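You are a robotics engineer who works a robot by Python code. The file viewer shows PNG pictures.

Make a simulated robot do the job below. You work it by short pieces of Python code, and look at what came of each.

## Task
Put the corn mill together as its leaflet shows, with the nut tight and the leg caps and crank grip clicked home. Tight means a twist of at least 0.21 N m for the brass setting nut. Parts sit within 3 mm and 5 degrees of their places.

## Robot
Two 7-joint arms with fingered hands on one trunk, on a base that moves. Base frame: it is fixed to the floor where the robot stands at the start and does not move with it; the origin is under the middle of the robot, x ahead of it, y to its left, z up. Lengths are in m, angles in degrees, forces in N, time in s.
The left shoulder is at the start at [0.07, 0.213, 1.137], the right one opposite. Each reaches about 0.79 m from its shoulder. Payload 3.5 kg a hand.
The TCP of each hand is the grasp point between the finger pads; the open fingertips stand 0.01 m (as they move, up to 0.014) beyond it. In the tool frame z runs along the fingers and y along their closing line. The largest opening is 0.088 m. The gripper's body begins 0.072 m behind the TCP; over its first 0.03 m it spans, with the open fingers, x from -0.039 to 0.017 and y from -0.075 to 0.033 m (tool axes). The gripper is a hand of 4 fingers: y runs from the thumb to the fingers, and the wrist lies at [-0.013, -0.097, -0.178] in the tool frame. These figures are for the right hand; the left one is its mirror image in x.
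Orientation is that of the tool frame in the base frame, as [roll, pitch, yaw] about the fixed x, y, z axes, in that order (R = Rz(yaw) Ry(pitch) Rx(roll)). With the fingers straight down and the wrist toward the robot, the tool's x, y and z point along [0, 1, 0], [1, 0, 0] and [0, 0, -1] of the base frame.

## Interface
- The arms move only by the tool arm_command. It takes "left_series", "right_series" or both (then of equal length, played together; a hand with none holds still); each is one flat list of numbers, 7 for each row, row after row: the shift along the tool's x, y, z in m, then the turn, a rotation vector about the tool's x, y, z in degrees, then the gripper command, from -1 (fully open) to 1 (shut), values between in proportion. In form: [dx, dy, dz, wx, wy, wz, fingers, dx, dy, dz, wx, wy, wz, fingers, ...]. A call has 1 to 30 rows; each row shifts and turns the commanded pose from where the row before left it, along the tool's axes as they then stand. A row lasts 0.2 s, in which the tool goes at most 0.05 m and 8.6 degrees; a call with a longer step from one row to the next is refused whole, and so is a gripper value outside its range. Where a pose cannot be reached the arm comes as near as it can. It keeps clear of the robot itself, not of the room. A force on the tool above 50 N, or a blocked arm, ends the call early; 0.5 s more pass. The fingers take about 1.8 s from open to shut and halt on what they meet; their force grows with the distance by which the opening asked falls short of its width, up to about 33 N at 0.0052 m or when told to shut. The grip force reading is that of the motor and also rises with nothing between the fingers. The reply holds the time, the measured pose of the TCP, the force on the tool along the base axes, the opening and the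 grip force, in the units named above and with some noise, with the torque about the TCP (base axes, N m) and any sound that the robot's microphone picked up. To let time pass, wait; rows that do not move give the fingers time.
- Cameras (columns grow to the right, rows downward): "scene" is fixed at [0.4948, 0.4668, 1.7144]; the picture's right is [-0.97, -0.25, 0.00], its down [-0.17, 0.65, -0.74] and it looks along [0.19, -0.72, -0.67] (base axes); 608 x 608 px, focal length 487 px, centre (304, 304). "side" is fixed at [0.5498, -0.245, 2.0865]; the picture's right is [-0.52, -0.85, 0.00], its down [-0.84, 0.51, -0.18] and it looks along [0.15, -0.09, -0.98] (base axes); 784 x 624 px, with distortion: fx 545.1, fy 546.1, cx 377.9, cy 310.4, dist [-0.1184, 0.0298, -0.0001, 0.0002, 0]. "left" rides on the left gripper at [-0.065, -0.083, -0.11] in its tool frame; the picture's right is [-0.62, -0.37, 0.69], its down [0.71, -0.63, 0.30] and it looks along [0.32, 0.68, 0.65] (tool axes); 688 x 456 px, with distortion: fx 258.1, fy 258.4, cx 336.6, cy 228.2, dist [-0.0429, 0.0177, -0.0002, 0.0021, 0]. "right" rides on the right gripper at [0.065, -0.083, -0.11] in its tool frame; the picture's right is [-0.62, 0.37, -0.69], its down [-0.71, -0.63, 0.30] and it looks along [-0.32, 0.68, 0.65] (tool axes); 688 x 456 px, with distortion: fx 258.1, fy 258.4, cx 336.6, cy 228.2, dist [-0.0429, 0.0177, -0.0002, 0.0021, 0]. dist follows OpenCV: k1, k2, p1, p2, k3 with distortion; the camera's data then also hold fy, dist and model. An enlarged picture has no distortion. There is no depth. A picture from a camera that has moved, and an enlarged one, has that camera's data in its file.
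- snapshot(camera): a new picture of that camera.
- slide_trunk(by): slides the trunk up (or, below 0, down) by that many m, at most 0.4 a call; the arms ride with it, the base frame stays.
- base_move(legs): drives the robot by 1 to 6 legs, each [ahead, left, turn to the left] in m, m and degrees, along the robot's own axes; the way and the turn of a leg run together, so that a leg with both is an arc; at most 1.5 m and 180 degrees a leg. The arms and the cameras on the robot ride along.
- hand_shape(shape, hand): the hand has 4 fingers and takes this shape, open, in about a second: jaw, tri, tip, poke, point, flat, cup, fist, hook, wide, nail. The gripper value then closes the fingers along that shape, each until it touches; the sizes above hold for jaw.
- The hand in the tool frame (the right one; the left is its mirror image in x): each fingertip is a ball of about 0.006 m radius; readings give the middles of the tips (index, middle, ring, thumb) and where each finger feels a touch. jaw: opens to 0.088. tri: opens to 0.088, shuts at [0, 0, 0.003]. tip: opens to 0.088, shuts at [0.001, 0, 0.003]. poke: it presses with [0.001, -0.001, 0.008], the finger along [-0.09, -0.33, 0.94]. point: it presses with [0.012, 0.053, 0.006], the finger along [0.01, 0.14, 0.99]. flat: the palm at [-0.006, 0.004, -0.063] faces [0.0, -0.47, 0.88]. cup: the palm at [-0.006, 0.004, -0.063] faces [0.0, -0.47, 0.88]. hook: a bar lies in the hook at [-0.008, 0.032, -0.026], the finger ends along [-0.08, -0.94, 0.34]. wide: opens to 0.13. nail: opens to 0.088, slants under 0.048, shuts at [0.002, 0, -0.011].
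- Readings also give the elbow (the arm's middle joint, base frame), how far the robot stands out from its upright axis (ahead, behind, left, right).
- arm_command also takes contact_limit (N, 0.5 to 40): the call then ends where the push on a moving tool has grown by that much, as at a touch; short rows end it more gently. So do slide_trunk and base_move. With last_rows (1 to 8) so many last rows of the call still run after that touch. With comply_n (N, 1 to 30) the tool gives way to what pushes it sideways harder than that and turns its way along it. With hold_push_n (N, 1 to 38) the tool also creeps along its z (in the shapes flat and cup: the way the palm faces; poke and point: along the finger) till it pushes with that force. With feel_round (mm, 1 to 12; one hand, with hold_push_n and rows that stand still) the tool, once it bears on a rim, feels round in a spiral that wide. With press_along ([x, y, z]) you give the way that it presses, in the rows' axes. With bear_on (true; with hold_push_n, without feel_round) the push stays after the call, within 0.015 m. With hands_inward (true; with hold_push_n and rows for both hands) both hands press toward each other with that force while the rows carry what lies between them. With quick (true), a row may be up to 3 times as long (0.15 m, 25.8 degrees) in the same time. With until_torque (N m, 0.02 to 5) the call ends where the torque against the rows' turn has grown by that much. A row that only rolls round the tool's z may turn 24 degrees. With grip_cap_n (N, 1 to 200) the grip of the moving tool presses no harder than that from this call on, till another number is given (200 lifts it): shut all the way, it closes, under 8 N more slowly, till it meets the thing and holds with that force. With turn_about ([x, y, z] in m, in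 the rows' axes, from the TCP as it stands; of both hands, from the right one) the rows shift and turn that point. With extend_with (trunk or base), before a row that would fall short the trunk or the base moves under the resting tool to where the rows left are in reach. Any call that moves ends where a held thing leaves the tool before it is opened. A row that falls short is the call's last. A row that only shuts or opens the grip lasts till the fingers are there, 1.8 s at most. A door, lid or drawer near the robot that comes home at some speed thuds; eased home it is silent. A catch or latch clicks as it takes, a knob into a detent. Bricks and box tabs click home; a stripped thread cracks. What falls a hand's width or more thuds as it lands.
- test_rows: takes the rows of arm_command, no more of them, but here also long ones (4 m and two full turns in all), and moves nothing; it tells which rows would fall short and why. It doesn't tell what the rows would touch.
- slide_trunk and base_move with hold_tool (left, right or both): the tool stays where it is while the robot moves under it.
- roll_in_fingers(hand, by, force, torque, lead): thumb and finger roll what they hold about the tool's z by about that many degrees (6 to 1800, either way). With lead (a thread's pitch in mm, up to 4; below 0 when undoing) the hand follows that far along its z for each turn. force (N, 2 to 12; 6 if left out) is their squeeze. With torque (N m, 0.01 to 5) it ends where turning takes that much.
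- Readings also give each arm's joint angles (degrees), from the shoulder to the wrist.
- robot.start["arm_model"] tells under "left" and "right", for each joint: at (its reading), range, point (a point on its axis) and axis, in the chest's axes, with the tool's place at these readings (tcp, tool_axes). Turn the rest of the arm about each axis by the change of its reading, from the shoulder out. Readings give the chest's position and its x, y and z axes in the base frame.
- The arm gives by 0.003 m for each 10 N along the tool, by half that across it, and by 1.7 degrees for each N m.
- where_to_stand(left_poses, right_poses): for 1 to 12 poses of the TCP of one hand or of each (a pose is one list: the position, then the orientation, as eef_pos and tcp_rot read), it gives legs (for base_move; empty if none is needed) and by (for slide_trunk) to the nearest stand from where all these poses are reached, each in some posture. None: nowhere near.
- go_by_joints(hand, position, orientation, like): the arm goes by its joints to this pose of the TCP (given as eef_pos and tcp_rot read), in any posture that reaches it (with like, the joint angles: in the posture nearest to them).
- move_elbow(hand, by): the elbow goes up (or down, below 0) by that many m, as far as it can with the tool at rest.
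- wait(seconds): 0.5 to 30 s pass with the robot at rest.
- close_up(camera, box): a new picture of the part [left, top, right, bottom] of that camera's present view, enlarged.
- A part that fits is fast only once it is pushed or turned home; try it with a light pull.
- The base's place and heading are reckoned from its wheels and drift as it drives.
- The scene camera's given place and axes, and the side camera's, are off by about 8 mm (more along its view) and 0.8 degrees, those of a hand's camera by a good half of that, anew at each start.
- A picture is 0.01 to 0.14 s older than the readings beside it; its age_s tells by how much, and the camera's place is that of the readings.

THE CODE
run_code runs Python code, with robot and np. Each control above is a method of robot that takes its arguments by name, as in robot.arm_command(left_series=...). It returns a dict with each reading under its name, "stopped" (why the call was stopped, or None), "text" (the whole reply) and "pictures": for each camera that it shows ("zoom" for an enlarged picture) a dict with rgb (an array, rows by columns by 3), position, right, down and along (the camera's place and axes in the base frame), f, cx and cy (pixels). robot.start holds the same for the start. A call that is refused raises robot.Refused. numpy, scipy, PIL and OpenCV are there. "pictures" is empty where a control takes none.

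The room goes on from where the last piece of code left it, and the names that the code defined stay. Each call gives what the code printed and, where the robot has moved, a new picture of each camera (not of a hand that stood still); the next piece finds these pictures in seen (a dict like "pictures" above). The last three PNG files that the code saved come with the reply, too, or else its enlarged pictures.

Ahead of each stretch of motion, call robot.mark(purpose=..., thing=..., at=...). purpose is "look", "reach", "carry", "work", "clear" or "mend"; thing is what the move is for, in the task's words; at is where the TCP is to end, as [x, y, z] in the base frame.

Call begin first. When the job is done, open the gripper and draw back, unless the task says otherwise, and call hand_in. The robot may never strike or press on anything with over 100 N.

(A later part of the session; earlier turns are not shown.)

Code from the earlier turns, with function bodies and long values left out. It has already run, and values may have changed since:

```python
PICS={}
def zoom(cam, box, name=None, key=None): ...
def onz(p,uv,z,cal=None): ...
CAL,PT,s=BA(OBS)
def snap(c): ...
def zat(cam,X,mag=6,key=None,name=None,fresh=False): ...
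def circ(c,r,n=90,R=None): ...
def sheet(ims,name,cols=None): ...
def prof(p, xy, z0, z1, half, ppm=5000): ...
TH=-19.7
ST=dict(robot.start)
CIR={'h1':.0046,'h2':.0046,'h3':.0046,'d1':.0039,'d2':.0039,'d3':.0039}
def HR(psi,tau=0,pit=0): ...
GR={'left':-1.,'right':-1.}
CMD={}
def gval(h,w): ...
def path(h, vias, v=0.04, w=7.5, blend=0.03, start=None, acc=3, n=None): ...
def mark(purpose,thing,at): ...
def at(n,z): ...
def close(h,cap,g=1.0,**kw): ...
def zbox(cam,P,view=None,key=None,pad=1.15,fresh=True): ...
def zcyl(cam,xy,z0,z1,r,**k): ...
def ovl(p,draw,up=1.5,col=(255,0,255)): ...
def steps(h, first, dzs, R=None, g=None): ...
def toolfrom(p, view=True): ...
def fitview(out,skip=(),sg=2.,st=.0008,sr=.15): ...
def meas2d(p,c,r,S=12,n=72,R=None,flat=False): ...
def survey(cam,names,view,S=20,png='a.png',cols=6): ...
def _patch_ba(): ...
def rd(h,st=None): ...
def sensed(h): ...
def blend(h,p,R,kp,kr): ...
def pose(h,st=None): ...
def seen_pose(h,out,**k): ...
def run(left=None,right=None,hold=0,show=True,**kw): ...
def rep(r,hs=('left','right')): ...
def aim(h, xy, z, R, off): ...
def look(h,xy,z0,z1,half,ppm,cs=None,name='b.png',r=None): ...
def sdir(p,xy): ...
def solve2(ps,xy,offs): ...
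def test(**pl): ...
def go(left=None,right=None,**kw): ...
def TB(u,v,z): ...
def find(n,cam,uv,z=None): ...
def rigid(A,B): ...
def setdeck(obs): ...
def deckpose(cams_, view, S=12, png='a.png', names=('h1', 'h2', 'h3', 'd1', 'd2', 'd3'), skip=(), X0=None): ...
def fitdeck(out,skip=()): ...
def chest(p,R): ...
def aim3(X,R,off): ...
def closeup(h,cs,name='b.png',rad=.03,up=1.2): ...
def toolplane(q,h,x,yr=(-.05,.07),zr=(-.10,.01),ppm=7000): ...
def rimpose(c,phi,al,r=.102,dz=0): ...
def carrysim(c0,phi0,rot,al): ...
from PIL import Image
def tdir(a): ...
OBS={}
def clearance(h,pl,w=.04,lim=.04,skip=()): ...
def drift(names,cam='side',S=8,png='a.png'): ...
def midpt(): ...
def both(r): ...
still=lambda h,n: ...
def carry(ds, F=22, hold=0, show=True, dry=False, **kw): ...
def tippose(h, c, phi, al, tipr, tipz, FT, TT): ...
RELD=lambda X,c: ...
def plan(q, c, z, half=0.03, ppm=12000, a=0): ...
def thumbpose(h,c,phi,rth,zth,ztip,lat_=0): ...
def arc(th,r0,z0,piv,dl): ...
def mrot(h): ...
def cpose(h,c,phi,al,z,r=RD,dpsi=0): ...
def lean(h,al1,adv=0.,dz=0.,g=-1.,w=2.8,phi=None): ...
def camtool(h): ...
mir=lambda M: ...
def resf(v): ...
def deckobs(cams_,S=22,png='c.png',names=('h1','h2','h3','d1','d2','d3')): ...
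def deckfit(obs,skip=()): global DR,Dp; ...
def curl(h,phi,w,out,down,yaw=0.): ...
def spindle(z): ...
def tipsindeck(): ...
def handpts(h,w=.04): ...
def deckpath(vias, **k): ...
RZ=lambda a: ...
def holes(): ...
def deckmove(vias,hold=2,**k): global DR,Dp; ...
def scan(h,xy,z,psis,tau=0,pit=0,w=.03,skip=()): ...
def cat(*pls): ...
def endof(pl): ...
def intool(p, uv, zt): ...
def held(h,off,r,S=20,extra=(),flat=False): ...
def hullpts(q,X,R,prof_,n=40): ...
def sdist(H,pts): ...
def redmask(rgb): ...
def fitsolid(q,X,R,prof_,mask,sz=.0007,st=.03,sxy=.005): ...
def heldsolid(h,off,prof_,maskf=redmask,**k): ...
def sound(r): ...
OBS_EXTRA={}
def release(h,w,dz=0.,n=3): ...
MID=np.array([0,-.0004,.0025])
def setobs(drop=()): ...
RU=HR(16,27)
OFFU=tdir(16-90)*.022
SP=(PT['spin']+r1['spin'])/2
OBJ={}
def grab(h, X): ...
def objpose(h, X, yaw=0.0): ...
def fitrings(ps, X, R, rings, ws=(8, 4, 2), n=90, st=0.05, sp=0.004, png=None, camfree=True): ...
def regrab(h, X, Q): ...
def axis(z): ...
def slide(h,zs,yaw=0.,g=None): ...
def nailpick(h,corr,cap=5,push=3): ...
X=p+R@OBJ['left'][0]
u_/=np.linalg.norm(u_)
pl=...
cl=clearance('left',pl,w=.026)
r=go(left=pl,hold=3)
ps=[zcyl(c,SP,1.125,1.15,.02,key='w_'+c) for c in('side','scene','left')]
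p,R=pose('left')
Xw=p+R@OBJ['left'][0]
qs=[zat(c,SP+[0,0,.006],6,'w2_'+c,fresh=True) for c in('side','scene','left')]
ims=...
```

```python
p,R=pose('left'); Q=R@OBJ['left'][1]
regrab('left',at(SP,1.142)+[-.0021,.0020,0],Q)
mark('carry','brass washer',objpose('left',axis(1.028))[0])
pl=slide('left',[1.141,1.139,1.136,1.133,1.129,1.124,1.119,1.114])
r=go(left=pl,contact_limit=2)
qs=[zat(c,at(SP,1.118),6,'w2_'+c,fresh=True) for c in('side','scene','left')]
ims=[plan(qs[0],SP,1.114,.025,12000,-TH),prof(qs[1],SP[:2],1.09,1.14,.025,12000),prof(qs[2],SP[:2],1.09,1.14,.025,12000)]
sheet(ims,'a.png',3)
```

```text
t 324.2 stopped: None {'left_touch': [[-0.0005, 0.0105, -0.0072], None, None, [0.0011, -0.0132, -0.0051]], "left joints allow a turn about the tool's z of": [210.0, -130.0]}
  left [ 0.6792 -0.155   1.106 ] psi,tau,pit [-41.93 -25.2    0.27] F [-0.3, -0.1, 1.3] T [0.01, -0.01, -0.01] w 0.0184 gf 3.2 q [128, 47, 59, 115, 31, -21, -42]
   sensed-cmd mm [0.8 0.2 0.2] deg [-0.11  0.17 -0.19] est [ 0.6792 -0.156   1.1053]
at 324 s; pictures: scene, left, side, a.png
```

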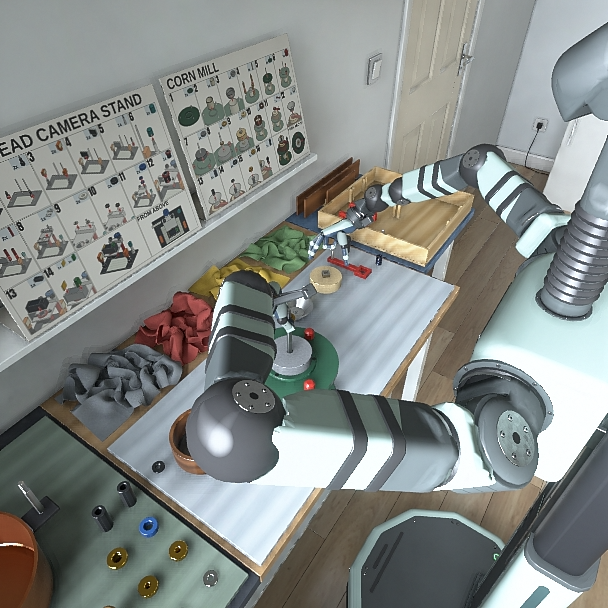

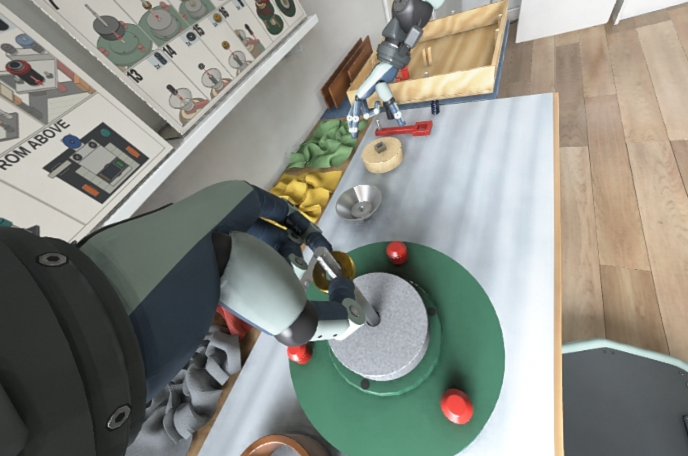

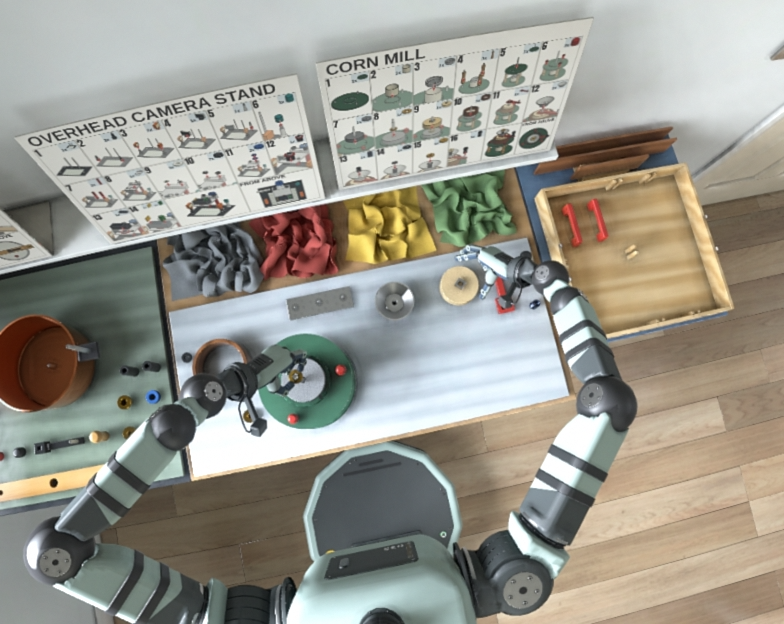

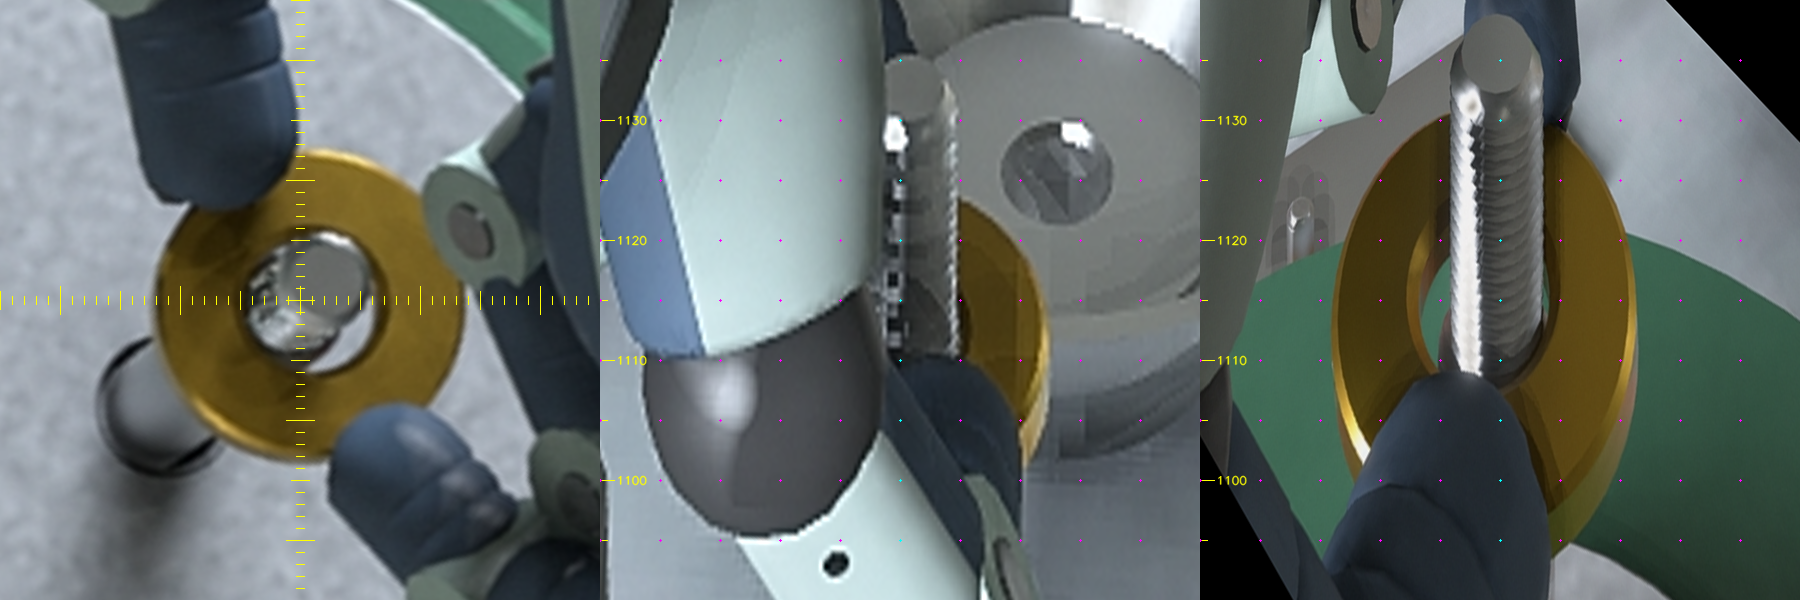

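```python
p,R=pose('left'); Q=R@OBJ['left'][1]
regrab('left',axis(1.114)+[.0007,-.0006,0],Q)
zs=[1.111,1.108,1.105,1.102,1.098]+list(np.arange(1.093,1.035,-.005))+[1.034,1.031,1.029,1.0275]
r=go(left=slide('left',zs),contact_limit=2)
p,R=pose('left'); print('washer top',p+R@OBJ['left'][0])
qs=[zat(c,at(SP,1.03),6 if c!='left' else 3,'w2_'+c,fresh=True) for c in('side','scene','left')]
ims=[plan(qs[0],SP,1.028,.025,12000,-TH),prof(qs[1],SP[:2],1.005,1.055,.025,12000),prof(qs[2],SP[:2],1.005,1.055,.025,12000)]
sheet(ims,'a.png',3)
```

```text
t 328.9 stopped: stopped in row 21 (left hand): the force on the tool changed by as much as was asked; the commanded pose now lies on the row's line, as far along as the tool got {'left_touch': [[0.0016, 0.0106, -0.0059], None, None, [0.0012, -0.0129, -0.0047]], "left joints allow a turn about the tool's z of": [200.0, -150.0]}
  left [ 0.6778 -0.1545  1.0227] psi,tau,pit [-42.23 -25.1    0.27] F [-0.4, -1.4, -0.6] T [-0.04, 0.04, -0.02] w 0.0186 gf 3.0 q [118, 47, 53, 115, 24, -12, -49]
   sensed-cmd mm [-0.3  1.2  3.4] deg [ 0.02  0.17 -0.37] est [ 0.6783 -0.155   1.0222]
washer top [ 0.6801 -0.1519  1.0309]
at 329 s; pictures: scene, left, side, a.png
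```

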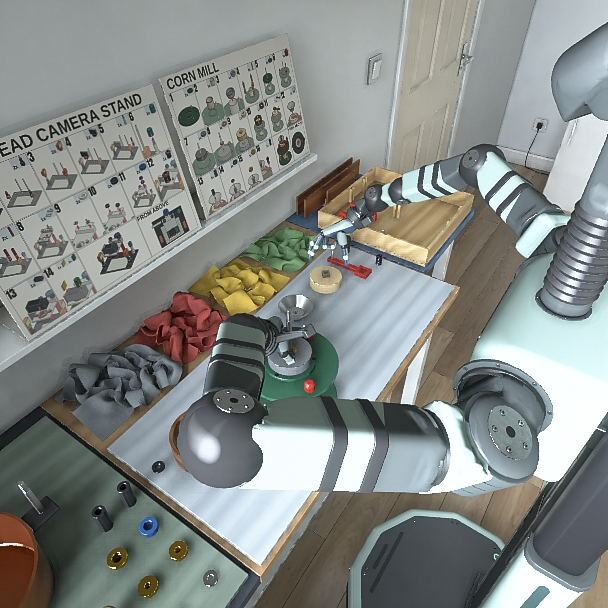

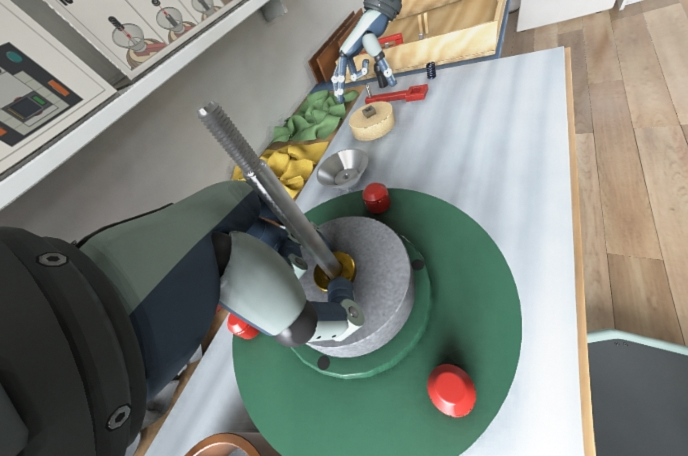

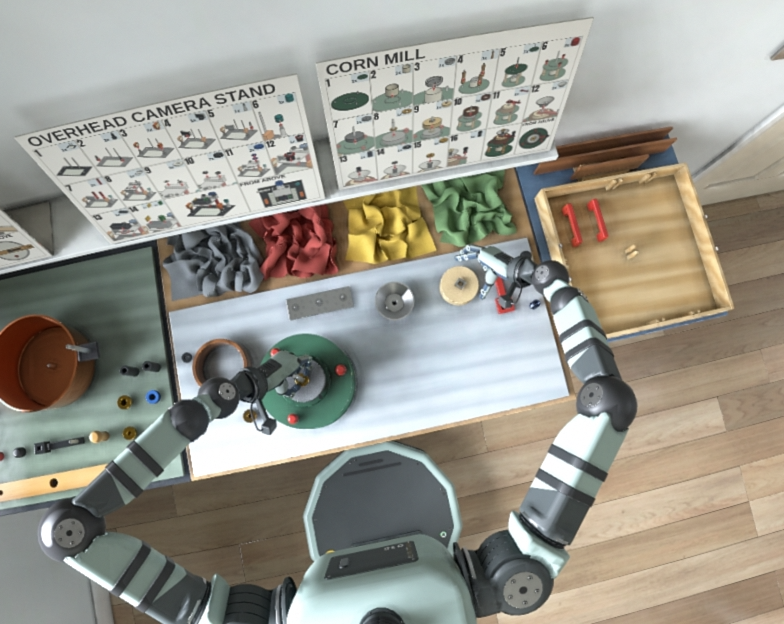

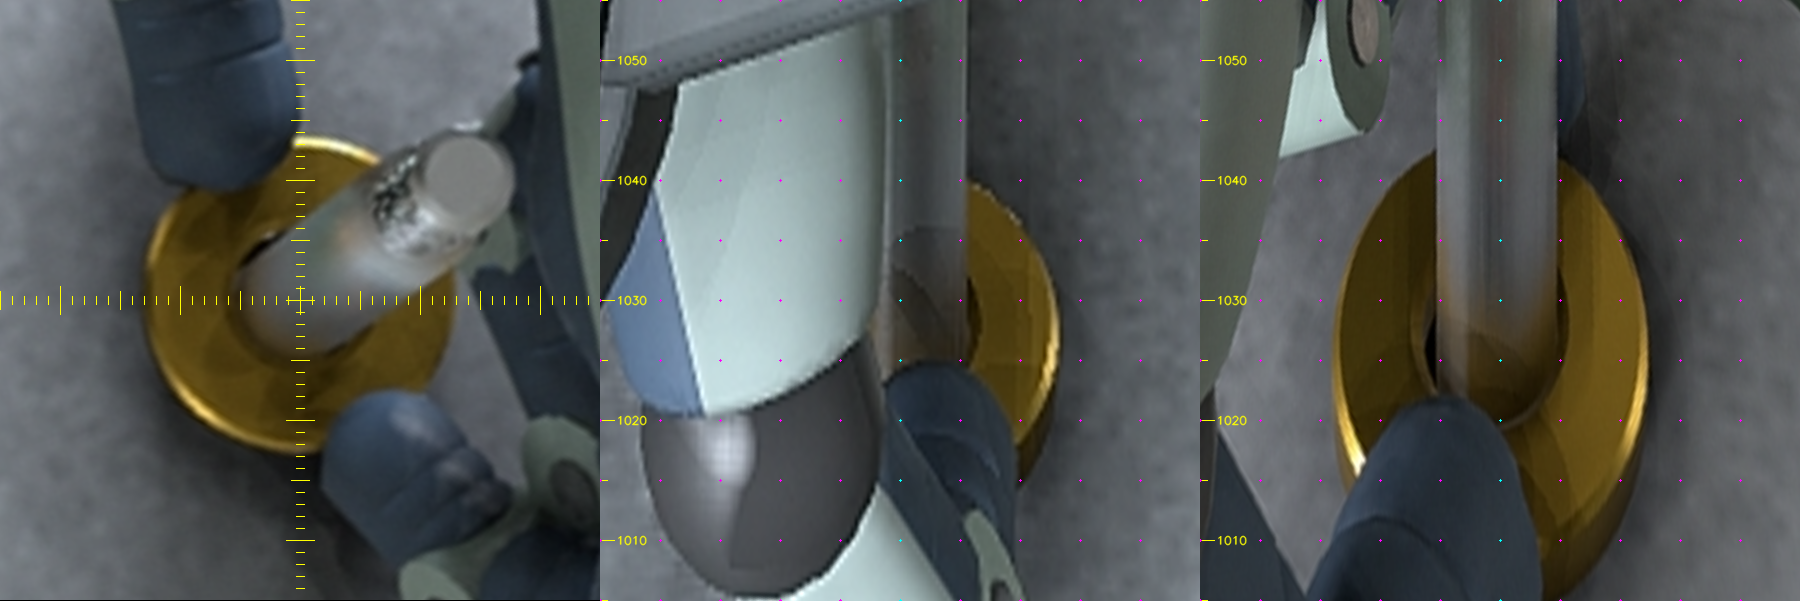

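```python
print(CIR['runnerT'],CIR['hoopO'],PT['runnerT'],PT['hoopO'],OFFU,MID,pose('right'))
o=survey('right',['runnerT'],'ru1',png=None); q=PICS[o['runnerT'][0]]
print('right cam',onz(q,o['runnerT'][1],PT['runnerT'][2]))
res=drift(['runnerT','hopperI'],png=None)
snap('side'); z1=zoom('side',[320,40,590,190],None,'leaf9')
z2=zat('side',PT['hoopO'],6,'hoop_s')
sheet([ovl(q,[circ(PT['runnerT'],CIR['runnerT'])],1),z2['rgb']],'a.png',2)
Image.fromarray(z1['rgb']).resize((1568,int(1568*z1['rgb'].shape[0]/z1['rgb'].shape[1]))).save('b.png')
print([k for k in PICS if 'lea' in k.lower() or k.startswith('L')])
```

```text
0.04254142716585005 0.06059113598533436 [ 0.6934 -0.5519  0.9014] [ 0.8124 -0.0021  0.9223] [-0.0014 -0.022   0.    ] [ 0.     -0.0004  0.0025] (array([ 0.6917, -0.5739,  0.9358]), array([[ 0.0574,  0.998 ,  0.0283],
       [ 0.8896, -0.064 ,  0.4523],
       [ 0.4531, -0.0007, -0.8914]]))
right cam [ 0.6926 -0.5518  0.9014]
runnerT [-0.3 -0.2]; hopperI [0.  0.1]; 
['L0a', 'L0b', 'LF', 'LF2', 'leaf9']
at 329 s; pictures: a.png, b.png
```

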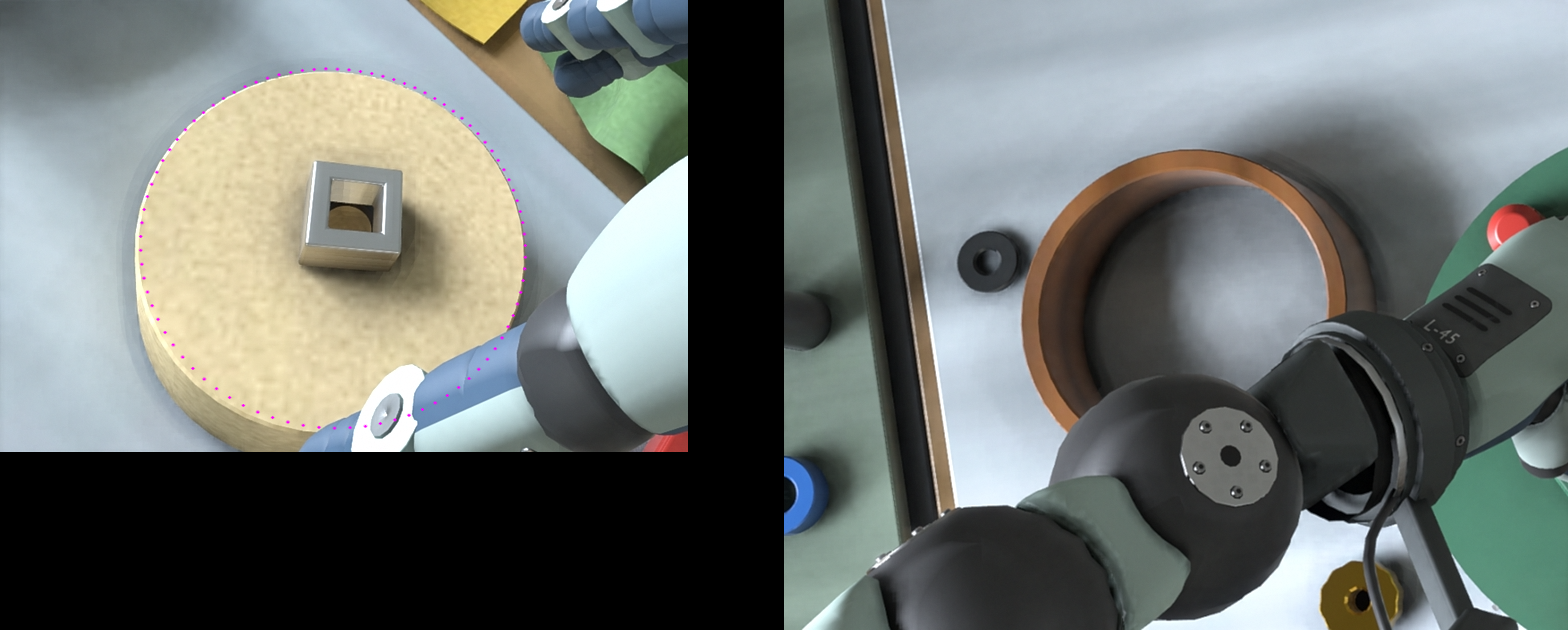

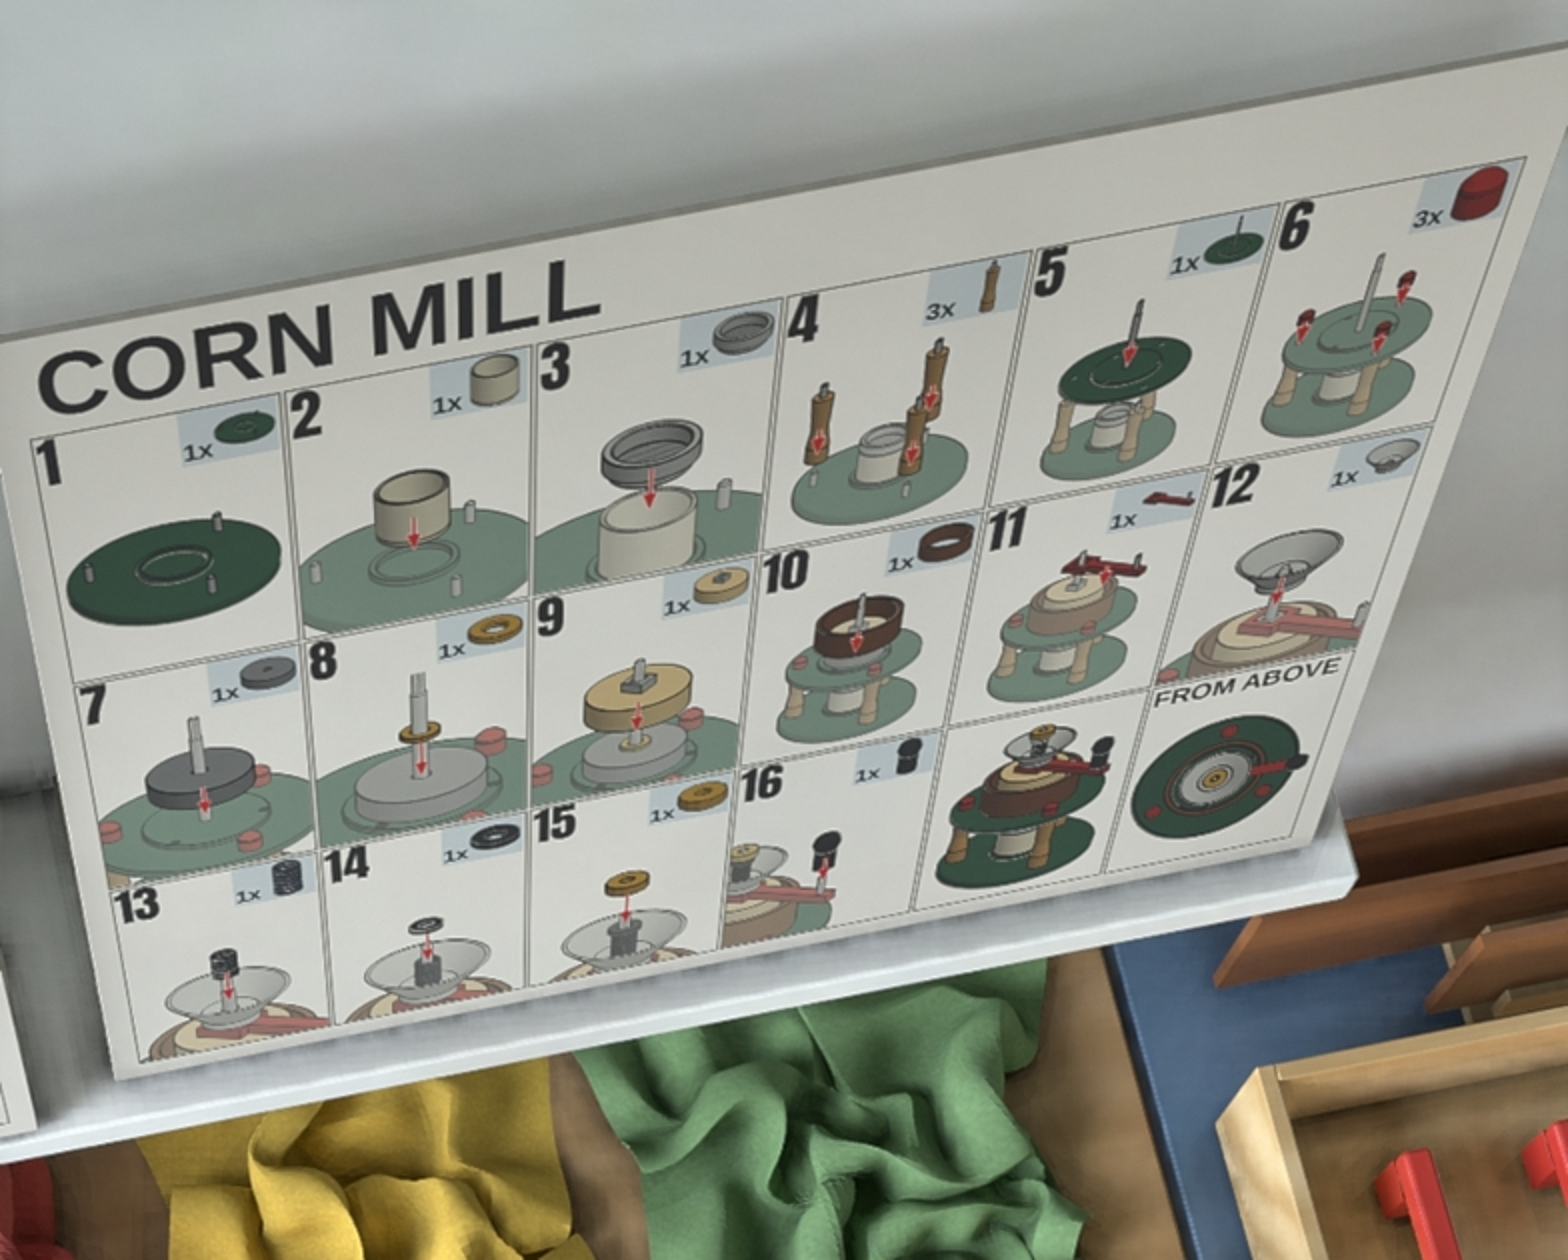

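```python
setobs(); print({k:(np.round(v[0],3),v[1],v[2]) for k,v in OBS.items() if not k.startswith('drawer')})
print(scan('left',PT['hoopO'],.905,[-60,-45,-30,-15,0,15],tau=-31,w=.13,skip=('hoop','hoopO')))
print(scan('left',SP,1.03,[-60,-45,-30,-15,0],tau=-31,w=.13))
print(scan('left',SP,1.175,[-60,-45,-30,-15,0],tau=-31,w=.13))
print(scan('right',SP,1.04,[6],tau=27,w=.088),scan('right',SP,1.17,[6],tau=27,w=.088))
```

```text
{'topA': (array([ 0.757, -0.133]), 0.01, 1.017), 'topB': (array([ 0.627, -0.096]), 0.01, 1.017), 'topC': (array([ 0.659, -0.227]), 0.01, 1.017), 'spin': (array([ 0.68 , -0.153]), 0.005, 1.134), 'hoop': (array([ 0.812, -0.002]), 0.061, 0.923), 'hopper': (array([ 0.738, -0.406]), 0.044, 0.909), 'runner': (array([ 0.693, -0.552]), 0.043, 0.912), 'spring': (array([ 0.566, -0.679]), 0.009, 0.9), 'grip': (array([ 0.667, -0.711]), 0.014, 0.925), 'deck': (array([ 0.68 , -0.153]), 0.097, 0.997), 'boss': (array([ 0.68 , -0.153]), 0.051, 1.003), 'crankpin': (array([ 0.697, -0.654]), 0.005, 0.912), 'crank': (array([ 0.602, -0.62 ]), 0.028, 0.885), 'nut': (array([0.69 , 0.001]), 0.015, 0.885), 'stack': (array([ 0.68 , -0.153]), 0.0425, 1.024)}
['-60:q4=54,q7=-83', '-45:q4=68,q7=-74', '-30:q4=80,q7=-64', '-15:q4=91,q7=-55', '0:q4=101,q7=-46', '15:q4=108,q7=-35']
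["-60:q4=100,q7=-61{'topC': 0.03, 'spin': 0.022, 'deck': 0.024, 'boss': 0.028, 'stack': 0.024}", "-45:q4=110,q7=-50{'topB': 0.024, 'spin': 0.022, 'deck': 0.024, 'boss': 0.028, 'stack': 0.024}", "-30:q4=119,q7=-38{'topB': 0.016, 'spin': 0.022, 'deck': 0.024, 'boss': 0.028, 'stack': 0.024}", "-15:q4=126,q7=-24{'topA': 0.023, 'topB': 0.016, 'spin': 0.022, 'deck': 0.024, 'boss': 0.028, 'stack': 0.025}", "0:q4=133,q7=-3{'topA': 0.008, 'topB': 0.023, 'spin': 0.022, 'deck': 0.024, 'boss': 0.028, 'stack': 0.025}"]
['-60:q4=96,q7=-51', '-45:q4=106,q7=-39', '-30:q4=115,q7=-25', '-15:q4=123,q7=-10', '0:q4=129,q7=9']
["6:q4=119,q7=22{'topA': 0.028, 'spin': 0.013, 'boss': 0.024, 'stack': 0.006}"] ['6:q4=115,q7=26']
at 329 s; pictures: none, as the robot has not moved
```

```python
WMID=np.array([0,0,-.012])
PT['runnerT']=np.array([.6930,-.5519,.9014])
p,R=pose('left'); rs=R[:,0].copy(); rs[2]=0; rs/=np.linalg.norm(rs)
RH=HR(-30,-31); hovH=aim3(at('hoopO',.965),RH,WMID)
rel=release('left',.042,0.0005,3); g0=GR['left']; GR['left']=gval('left',.042)
pl=path('left',[(p+rs*.035+[0,0,.02],R),(p+rs*.10+[0,0,.045],R,-1),(hovH+[0,0,.03],RH),(hovH,RH)],v=.04,start=endof(rel)); GR['left']=g0
L=cat(rel,pl); print(len(L[0]),clearance('left',L,w=.045))
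fin=aim3(at('runnerT',.888),RU,MID)
Rr=path('right',[(fin+OFFU,RU)],v=.015); print(len(Rr[0]),clearance('right',Rr,w=.088,skip=('runner',)))
print(test(left=L,right=Rr),ST['right_fingertips'])
```

```text
12 {'topA': (0.026, 6, 4), 'topB': (0.034, 3, 8), 'topC': (0.034, 0, 0), 'spin': (0.011, 3, 3), 'deck': (0.012, 0, 4), 'boss': (0.006, 0, 4), 'stack': (-0.007, 0, 0), 'hoop': (0.019, 12, 4)}
6 {'drawer': (0.016, 4, 5), 'crankpin': (0.019, 6, 12), 'crank': (0.024, 6, 9)}
True [[0.008, 0.05, 0.0024], [-0.0072, 0.0502, 0.0036], [-0.0208, -0.0061, -0.0467], [0.0003, -0.0497, 0.0011]]
at 329 s; pictures: scene, side
```

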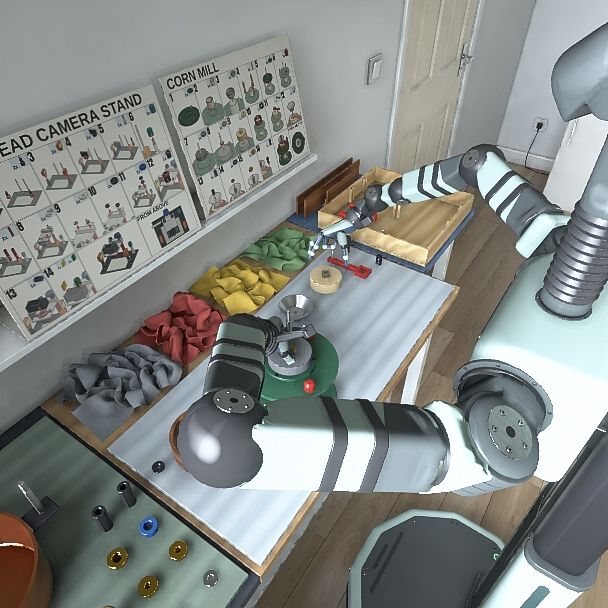

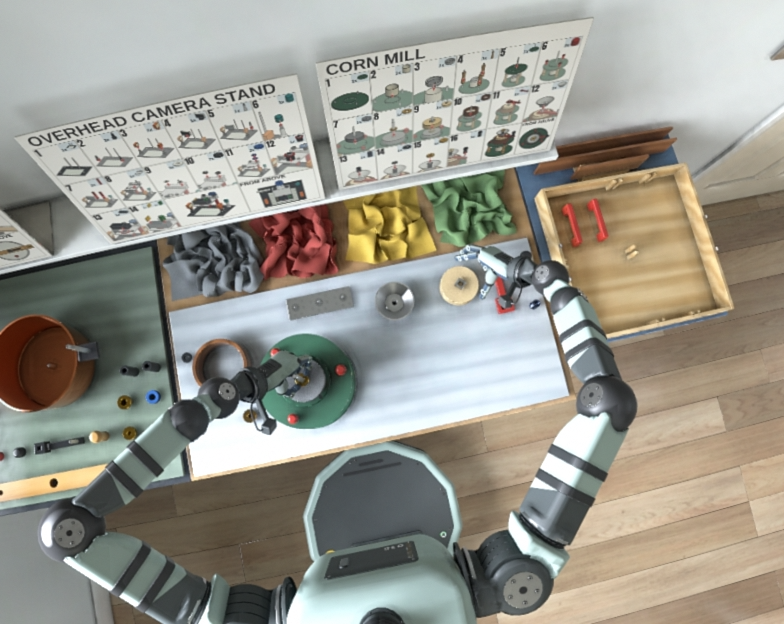

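```python
mark('clear','brass washer',hovH)
r=go(left=L)
mark('reach','runner stone',fin)
r=go(right=Rr)
OBS_EXTRA['stack']=(SP[:2],.0425,1.028)
o=survey('right',['runnerT'],'ru2',png=None); q=PICS[o['runnerT'][0]]
print('right cam',onz(q,o['runnerT'][1],PT['runnerT'][2]))
z1=zat('side',at('runnerT',.9),6,'ru_s',fresh=True); z2=zat('scene',at(SP,1.03),6,'w3',fresh=True)
sheet([plan(z1,PT['runnerT'],.888,.065,4600,16),prof(z2,SP[:2],.99,1.065,.04,8000),ovl(q,[circ(PT['runnerT'],CIR['runnerT'])],1)],'a.png',3)
```

```text
t 333.5 stopped: None {"left joints allow a turn about the tool's z of": [80.0, -130.0]}
  left [ 0.809  -0.0072  0.9557] psi,tau,pit [-30.25 -31.    -0.26] F [-0.3, -0.2, -0.3] T [0.02, 0.02, -0.04] w 0.0875 gf 0.2 q [109, 59, 43, 88, 14, -34, -63]
   sensed-cmd mm [ 0.9 -0.4 -0.1] deg [-0.2  -0.14 -0.2 ] est [ 0.8082 -0.0063  0.9547]
t 335.1 stopped: None {"right joints allow a turn about the tool's z of": [110.0, -20.0]}
  right [ 0.6932 -0.5749  0.8897] psi,tau,pit [16.15 26.8   0.09] F [-0.2, 0.8, 0.4] T [-0.03, -0.04, 0.02] w 0.0836 gf 0.0 q [96, 42, 26, 57, -18, -34, -37]
   sensed-cmd mm [ 1.1 -0.8 -0.4] deg [-0.13  0.14  0.14] est [ 0.6922 -0.5753  0.8901]
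right cam [ 0.6935 -0.5532  0.9014]
at 335 s; pictures: scene, right, left, side
```

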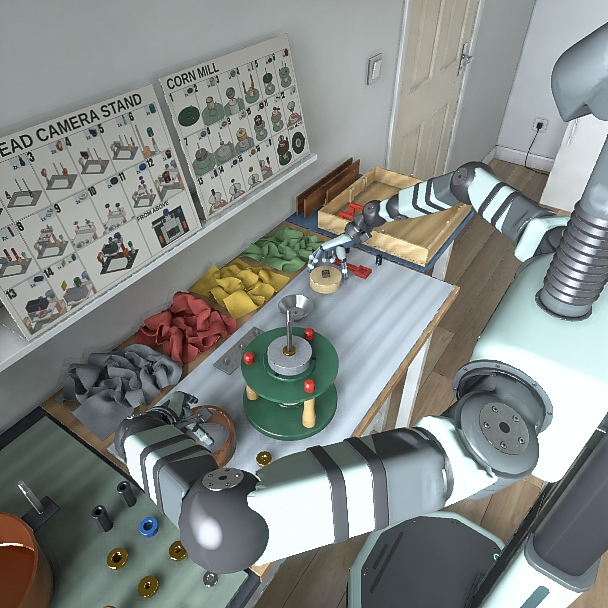

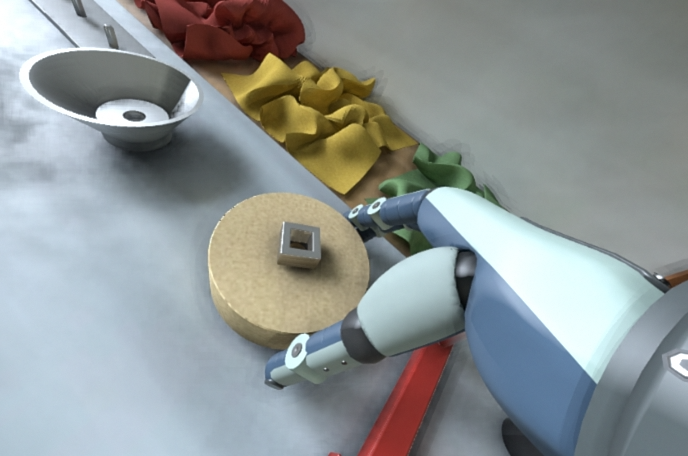

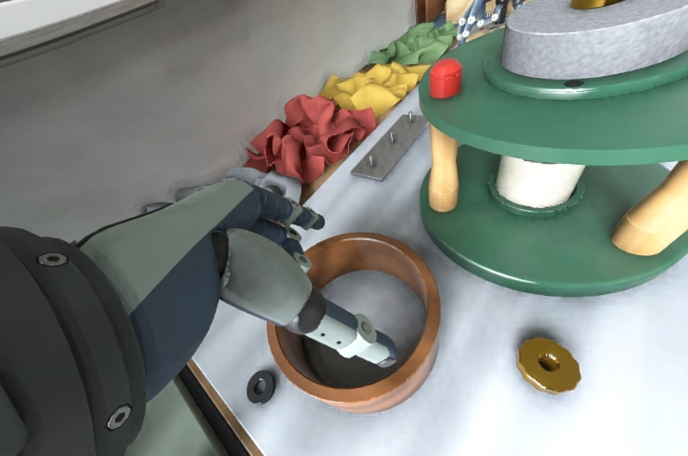

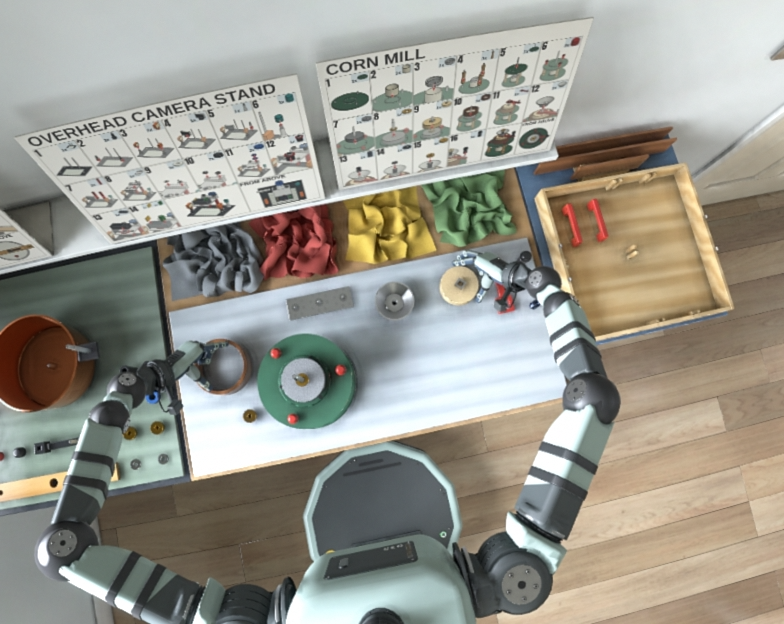

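```python
sheet([plan(z1,PT['runnerT'],.888,.065,4600,16),prof(z2,SP[:2],.99,1.065,.04,8000),ovl(q,[circ(PT['runnerT'],CIR['runnerT'])],.85)],'a.png',3)
print(ST['right_fingertips'])
```

```text
[[0.008, 0.05, 0.0024], [-0.0072, 0.0502, 0.0036], [-0.0208, -0.0061, -0.0467], [0.0003, -0.0497, 0.0011]]
at 335 s; pictures: a.png
```

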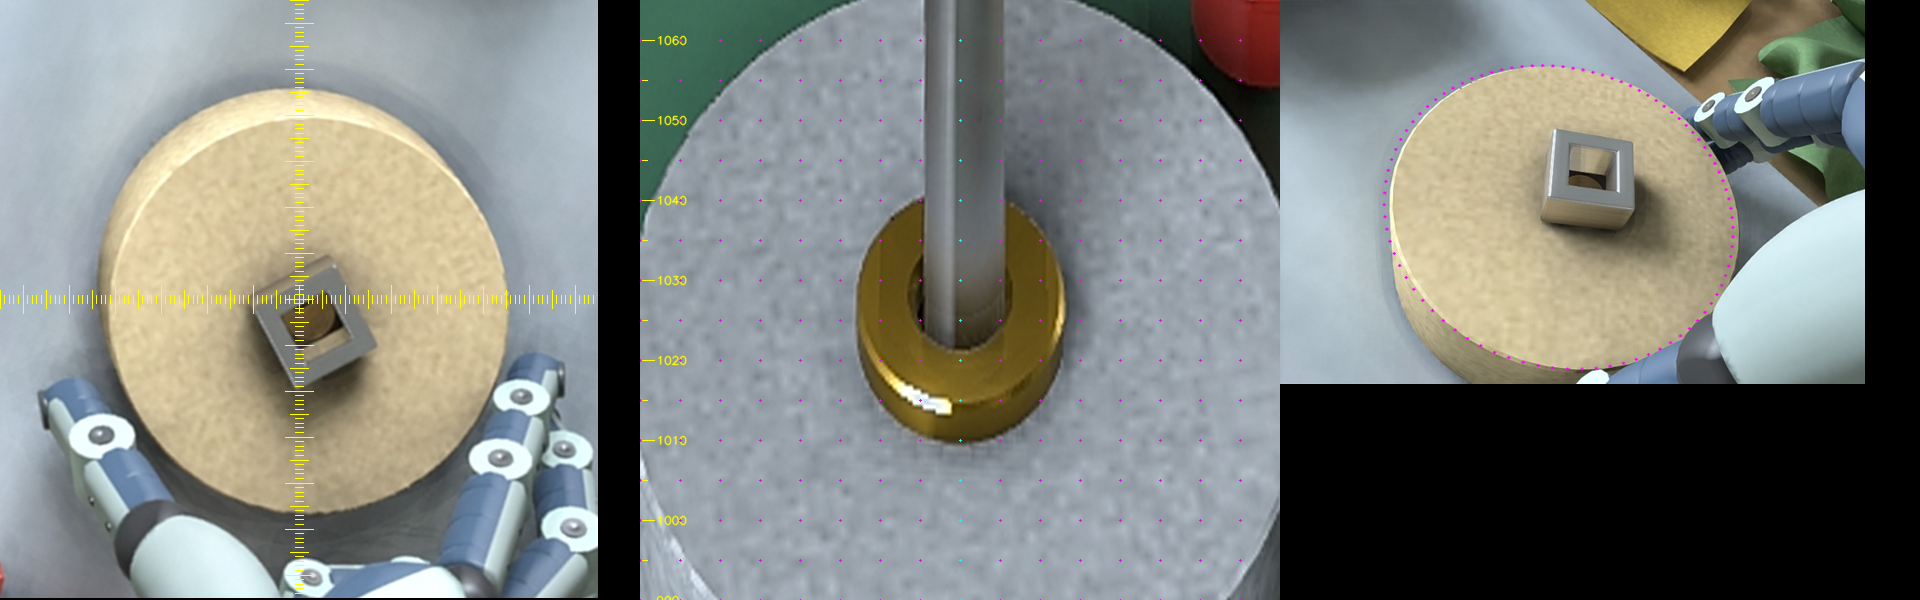

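```python
PT['runnerT']=np.array([.6932,-.5524,.9014])
fin=aim3(at('runnerT',.888),RU,MID)
r=go(right=path('right',[(fin,RU)],v=.008),contact_limit=4)
r=close('right',24)
print(r.get('right_touch'))
z1=zat('side',at('runnerT',.9),6,'ru_s',fresh=True)
o=survey('right',['runnerT'],'ru3',png=None); q=PICS[o['runnerT'][0]]
print('right cam',onz(q,o['runnerT'][1],PT['runnerT'][2]))
sheet([plan(z1,PT['runnerT'],.888,.065,4600,16),ovl(q,[circ(PT['runnerT'],CIR['runnerT'])],1)],'a.png',2)
```

```text
t 336.6 stopped: None {'right_touch': [[0.0082, 0.0433, -0.0065], None, [-0.0275, 0.0197, -0.0237], [0.001, -0.0413, -0.0085]], "right joints allow a turn about the tool's z of": [110.0, -30.0]}
  right [ 0.6932 -0.5542  0.8911] psi,tau,pit [16.04 26.7   0.09] F [-0.7, -2.1, 1.2] T [-0.03, -0.03, 0.04] w 0.0855 gf 0.1 q [99, 42, 24, 64, -16, -30, -38]
   sensed-cmd mm [-0.3 -1.1 -0.2] deg [-0.23  0.14 -0.  ] est [ 0.6934 -0.5539  0.8902]
t 337.3 stopped: None {'right_mean force': [0.58, -1.63, 1.43], 'right_touch': [[0.0079, 0.0422, -0.0061], [-0.0067, 0.0409, 0.0031], [-0.0269, 0.0203, -0.0222], [0.0016, -0.0433, -0.0078]], "right joints allow a turn about the tool's z of": [110.0, -30.0]}
  right [ 0.6931 -0.5546  0.8916] psi,tau,pit [16.16 26.7  -0.09] F [1.6, -1.5, 2.5] T [-0.04, -0.07, -0.04] w 0.0785 gf 17.2 q [99, 42, 24, 63, -17, -30, -38]
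   tips [[0.0062, 0.0488, 0.0022], [-0.0068, 0.046, 0.0032], [-0.0221, -0.0059, -0.0459], [-0.0006, -0.05, 0.0013]]
[[0.0079, 0.0422, -0.0061], [-0.0067, 0.0409, 0.0031], [-0.0269, 0.0203, -0.0222], [0.0016, -0.0433, -0.0078]]
right cam [ 0.6924 -0.5516  0.9014]
at 337 s; pictures: scene, right, side, a.png
```

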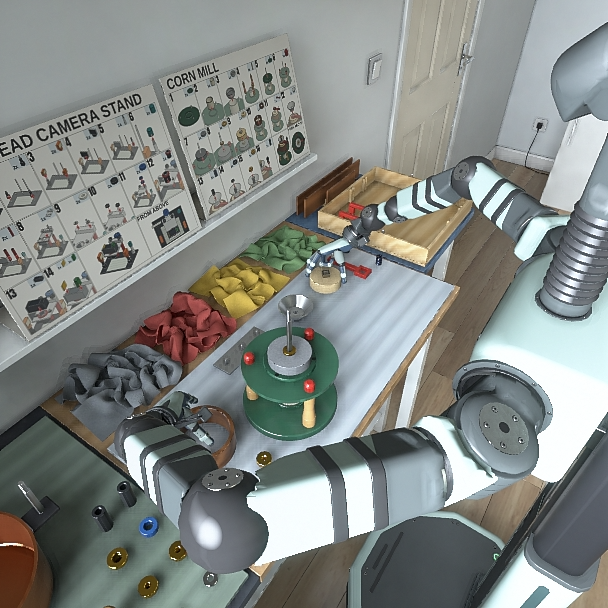

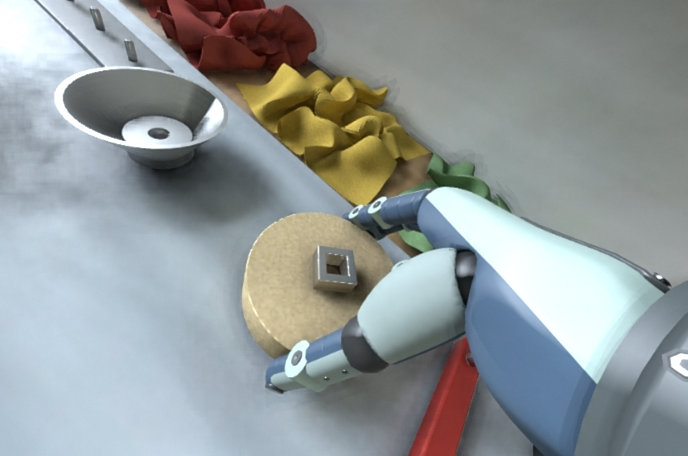

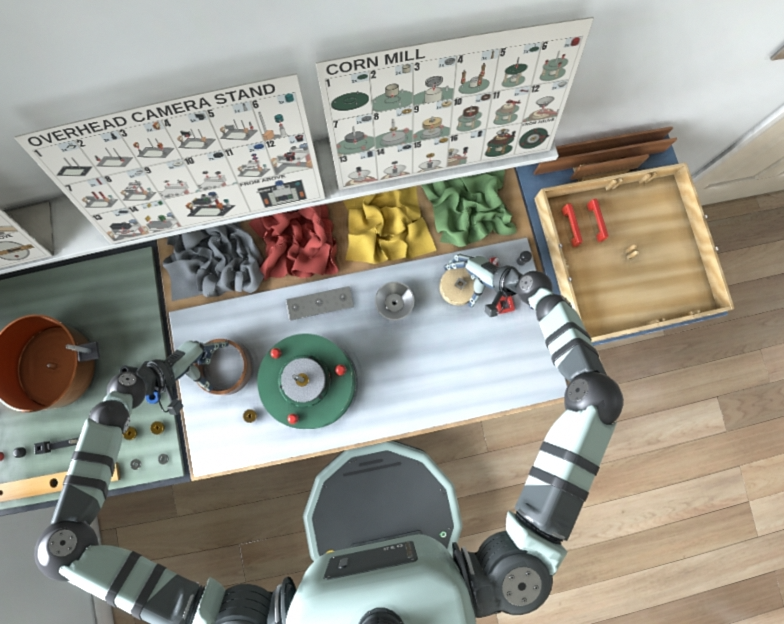

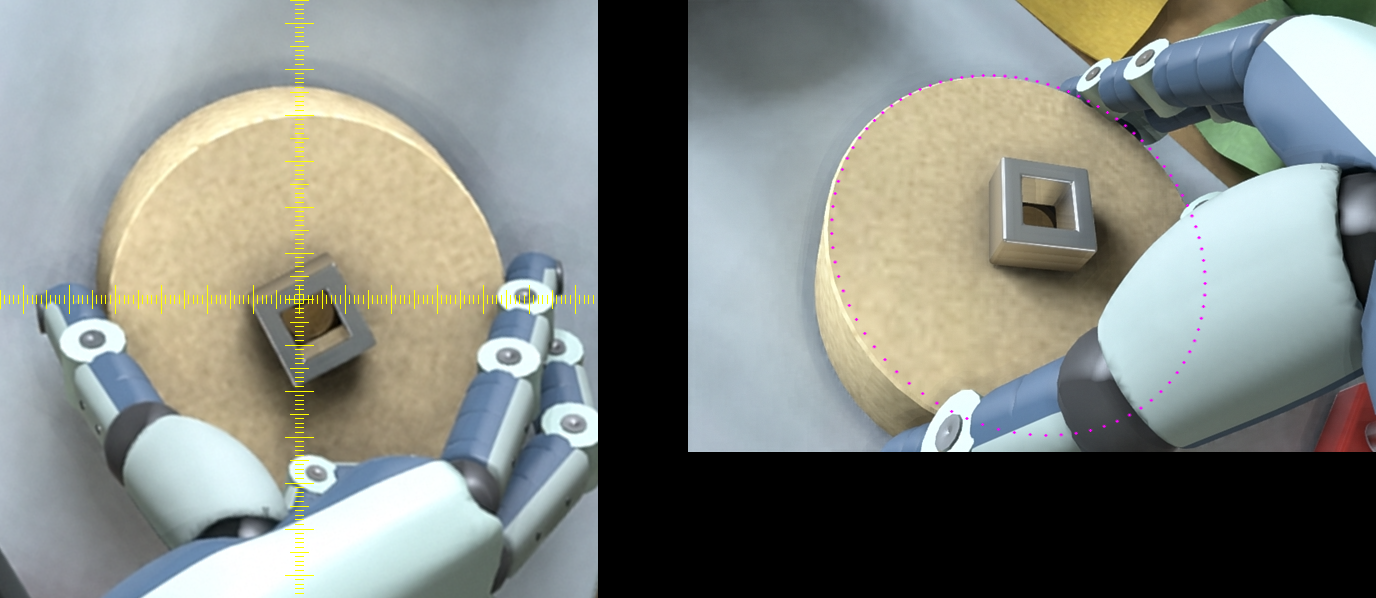

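```python
X0=np.array([.6930,-.5520,.9014]); grab('right',X0)
hov=objpose('right',at(SP,1.1325+.007+.029),-10.2)
mark('carry','runner stone',objpose('right',axis(1.058),-10.2)[0])
p,R=pose('right')
r=go(right=steps('right',p+[0,0,.003],[-.005,-.008,-.012]))
print(r.get('right_touch'))
p,R=pose('right')
pl=path('right',[(p+[0,.01,.08],R),objpose('right',at(SP,1.19)+[0,-.13,0],-8),objpose('right',at(SP,1.182),-10.2),hov],v=.04,blend=.08)
print(len(pl[0]),clearance('right',pl,w=.088,skip=('runner',)))
ok=all(t is not None for t in [r['right_touch'][0],r['right_touch'][3]])
if ok:
    r=go(right=pl)
    p,R=pose('right'); X=p+R@OBJ['right'][0]; Q=R@OBJ['right'][1]
    ps=[zbox(c,np.vstack([circ(X,.046,16),circ(X-[0,0,.045],.046,16)]),key='r_'+c) for c in('side','scene','right')]
    x,Q2=fitrings(ps,X,Q,[(0,.04254)],png='a.png'); print(x,(x-X)*1000,np.degrees(Q2[:2,2]),(x-SP)*1000)
```

```text
in tool [ 6.7 -0.6 -9.2]
t 339.2 stopped: None {'right_touch': [[0.0078, 0.0429, -0.004], [-0.0084, 0.0422, 0.0044], None, [-0.0001, -0.0413, -0.0058]], "right joints allow a turn about the tool's z of": [120.0, -40.0]}
  right [ 0.6946 -0.5537  0.9185] psi,tau,pit [16.25 26.8   0.09] F [0.7, -0.2, -4.0] T [-0.05, 0.0, 0.0] w 0.0795 gf 23.7 q [105, 42, 22, 68, -15, -30, -37]
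   sensed-cmd mm [ 1.7  0.1 -0.4] deg [-0.13  0.1   0.13] est [ 0.6939 -0.5538  0.918 ]
[[0.0078, 0.0429, -0.004], [-0.0084, 0.0422, 0.0044], None, [-0.0001, -0.0413, -0.0058]]
16 {'drawer': (0.023, 0, 5)}
t 343.5 stopped: None {'right_touch': [[0.0073, 0.0425, -0.0037], [-0.007, 0.0426, 0.0039], None, [-0.0003, -0.0416, -0.0063]], "right joints allow a turn about the tool's z of": [70.0, -250.0]}
  right [ 0.6811 -0.1531  1.1571] psi,tau,pit [ 5.77 26.7  -0.27] F [0.3, 0.0, -3.4] T [-0.05, 0.0, 0.0] w 0.0788 gf 24.5 q [154, 6, 48, 117, 20, 0, 28]
   sensed-cmd mm [ 0.6  1.1 -0.1] deg [-0.23 -0.12 -0.03] est [ 0.6807 -0.1536  1.1572]
[ 0.6811 -0.1499  1.171 ] [0.438  1.7453 2.5518] [0.4108 0.2091] [ 0.7312  2.3711 38.4846]
at 343 s; pictures: scene, right, side, a.png
```

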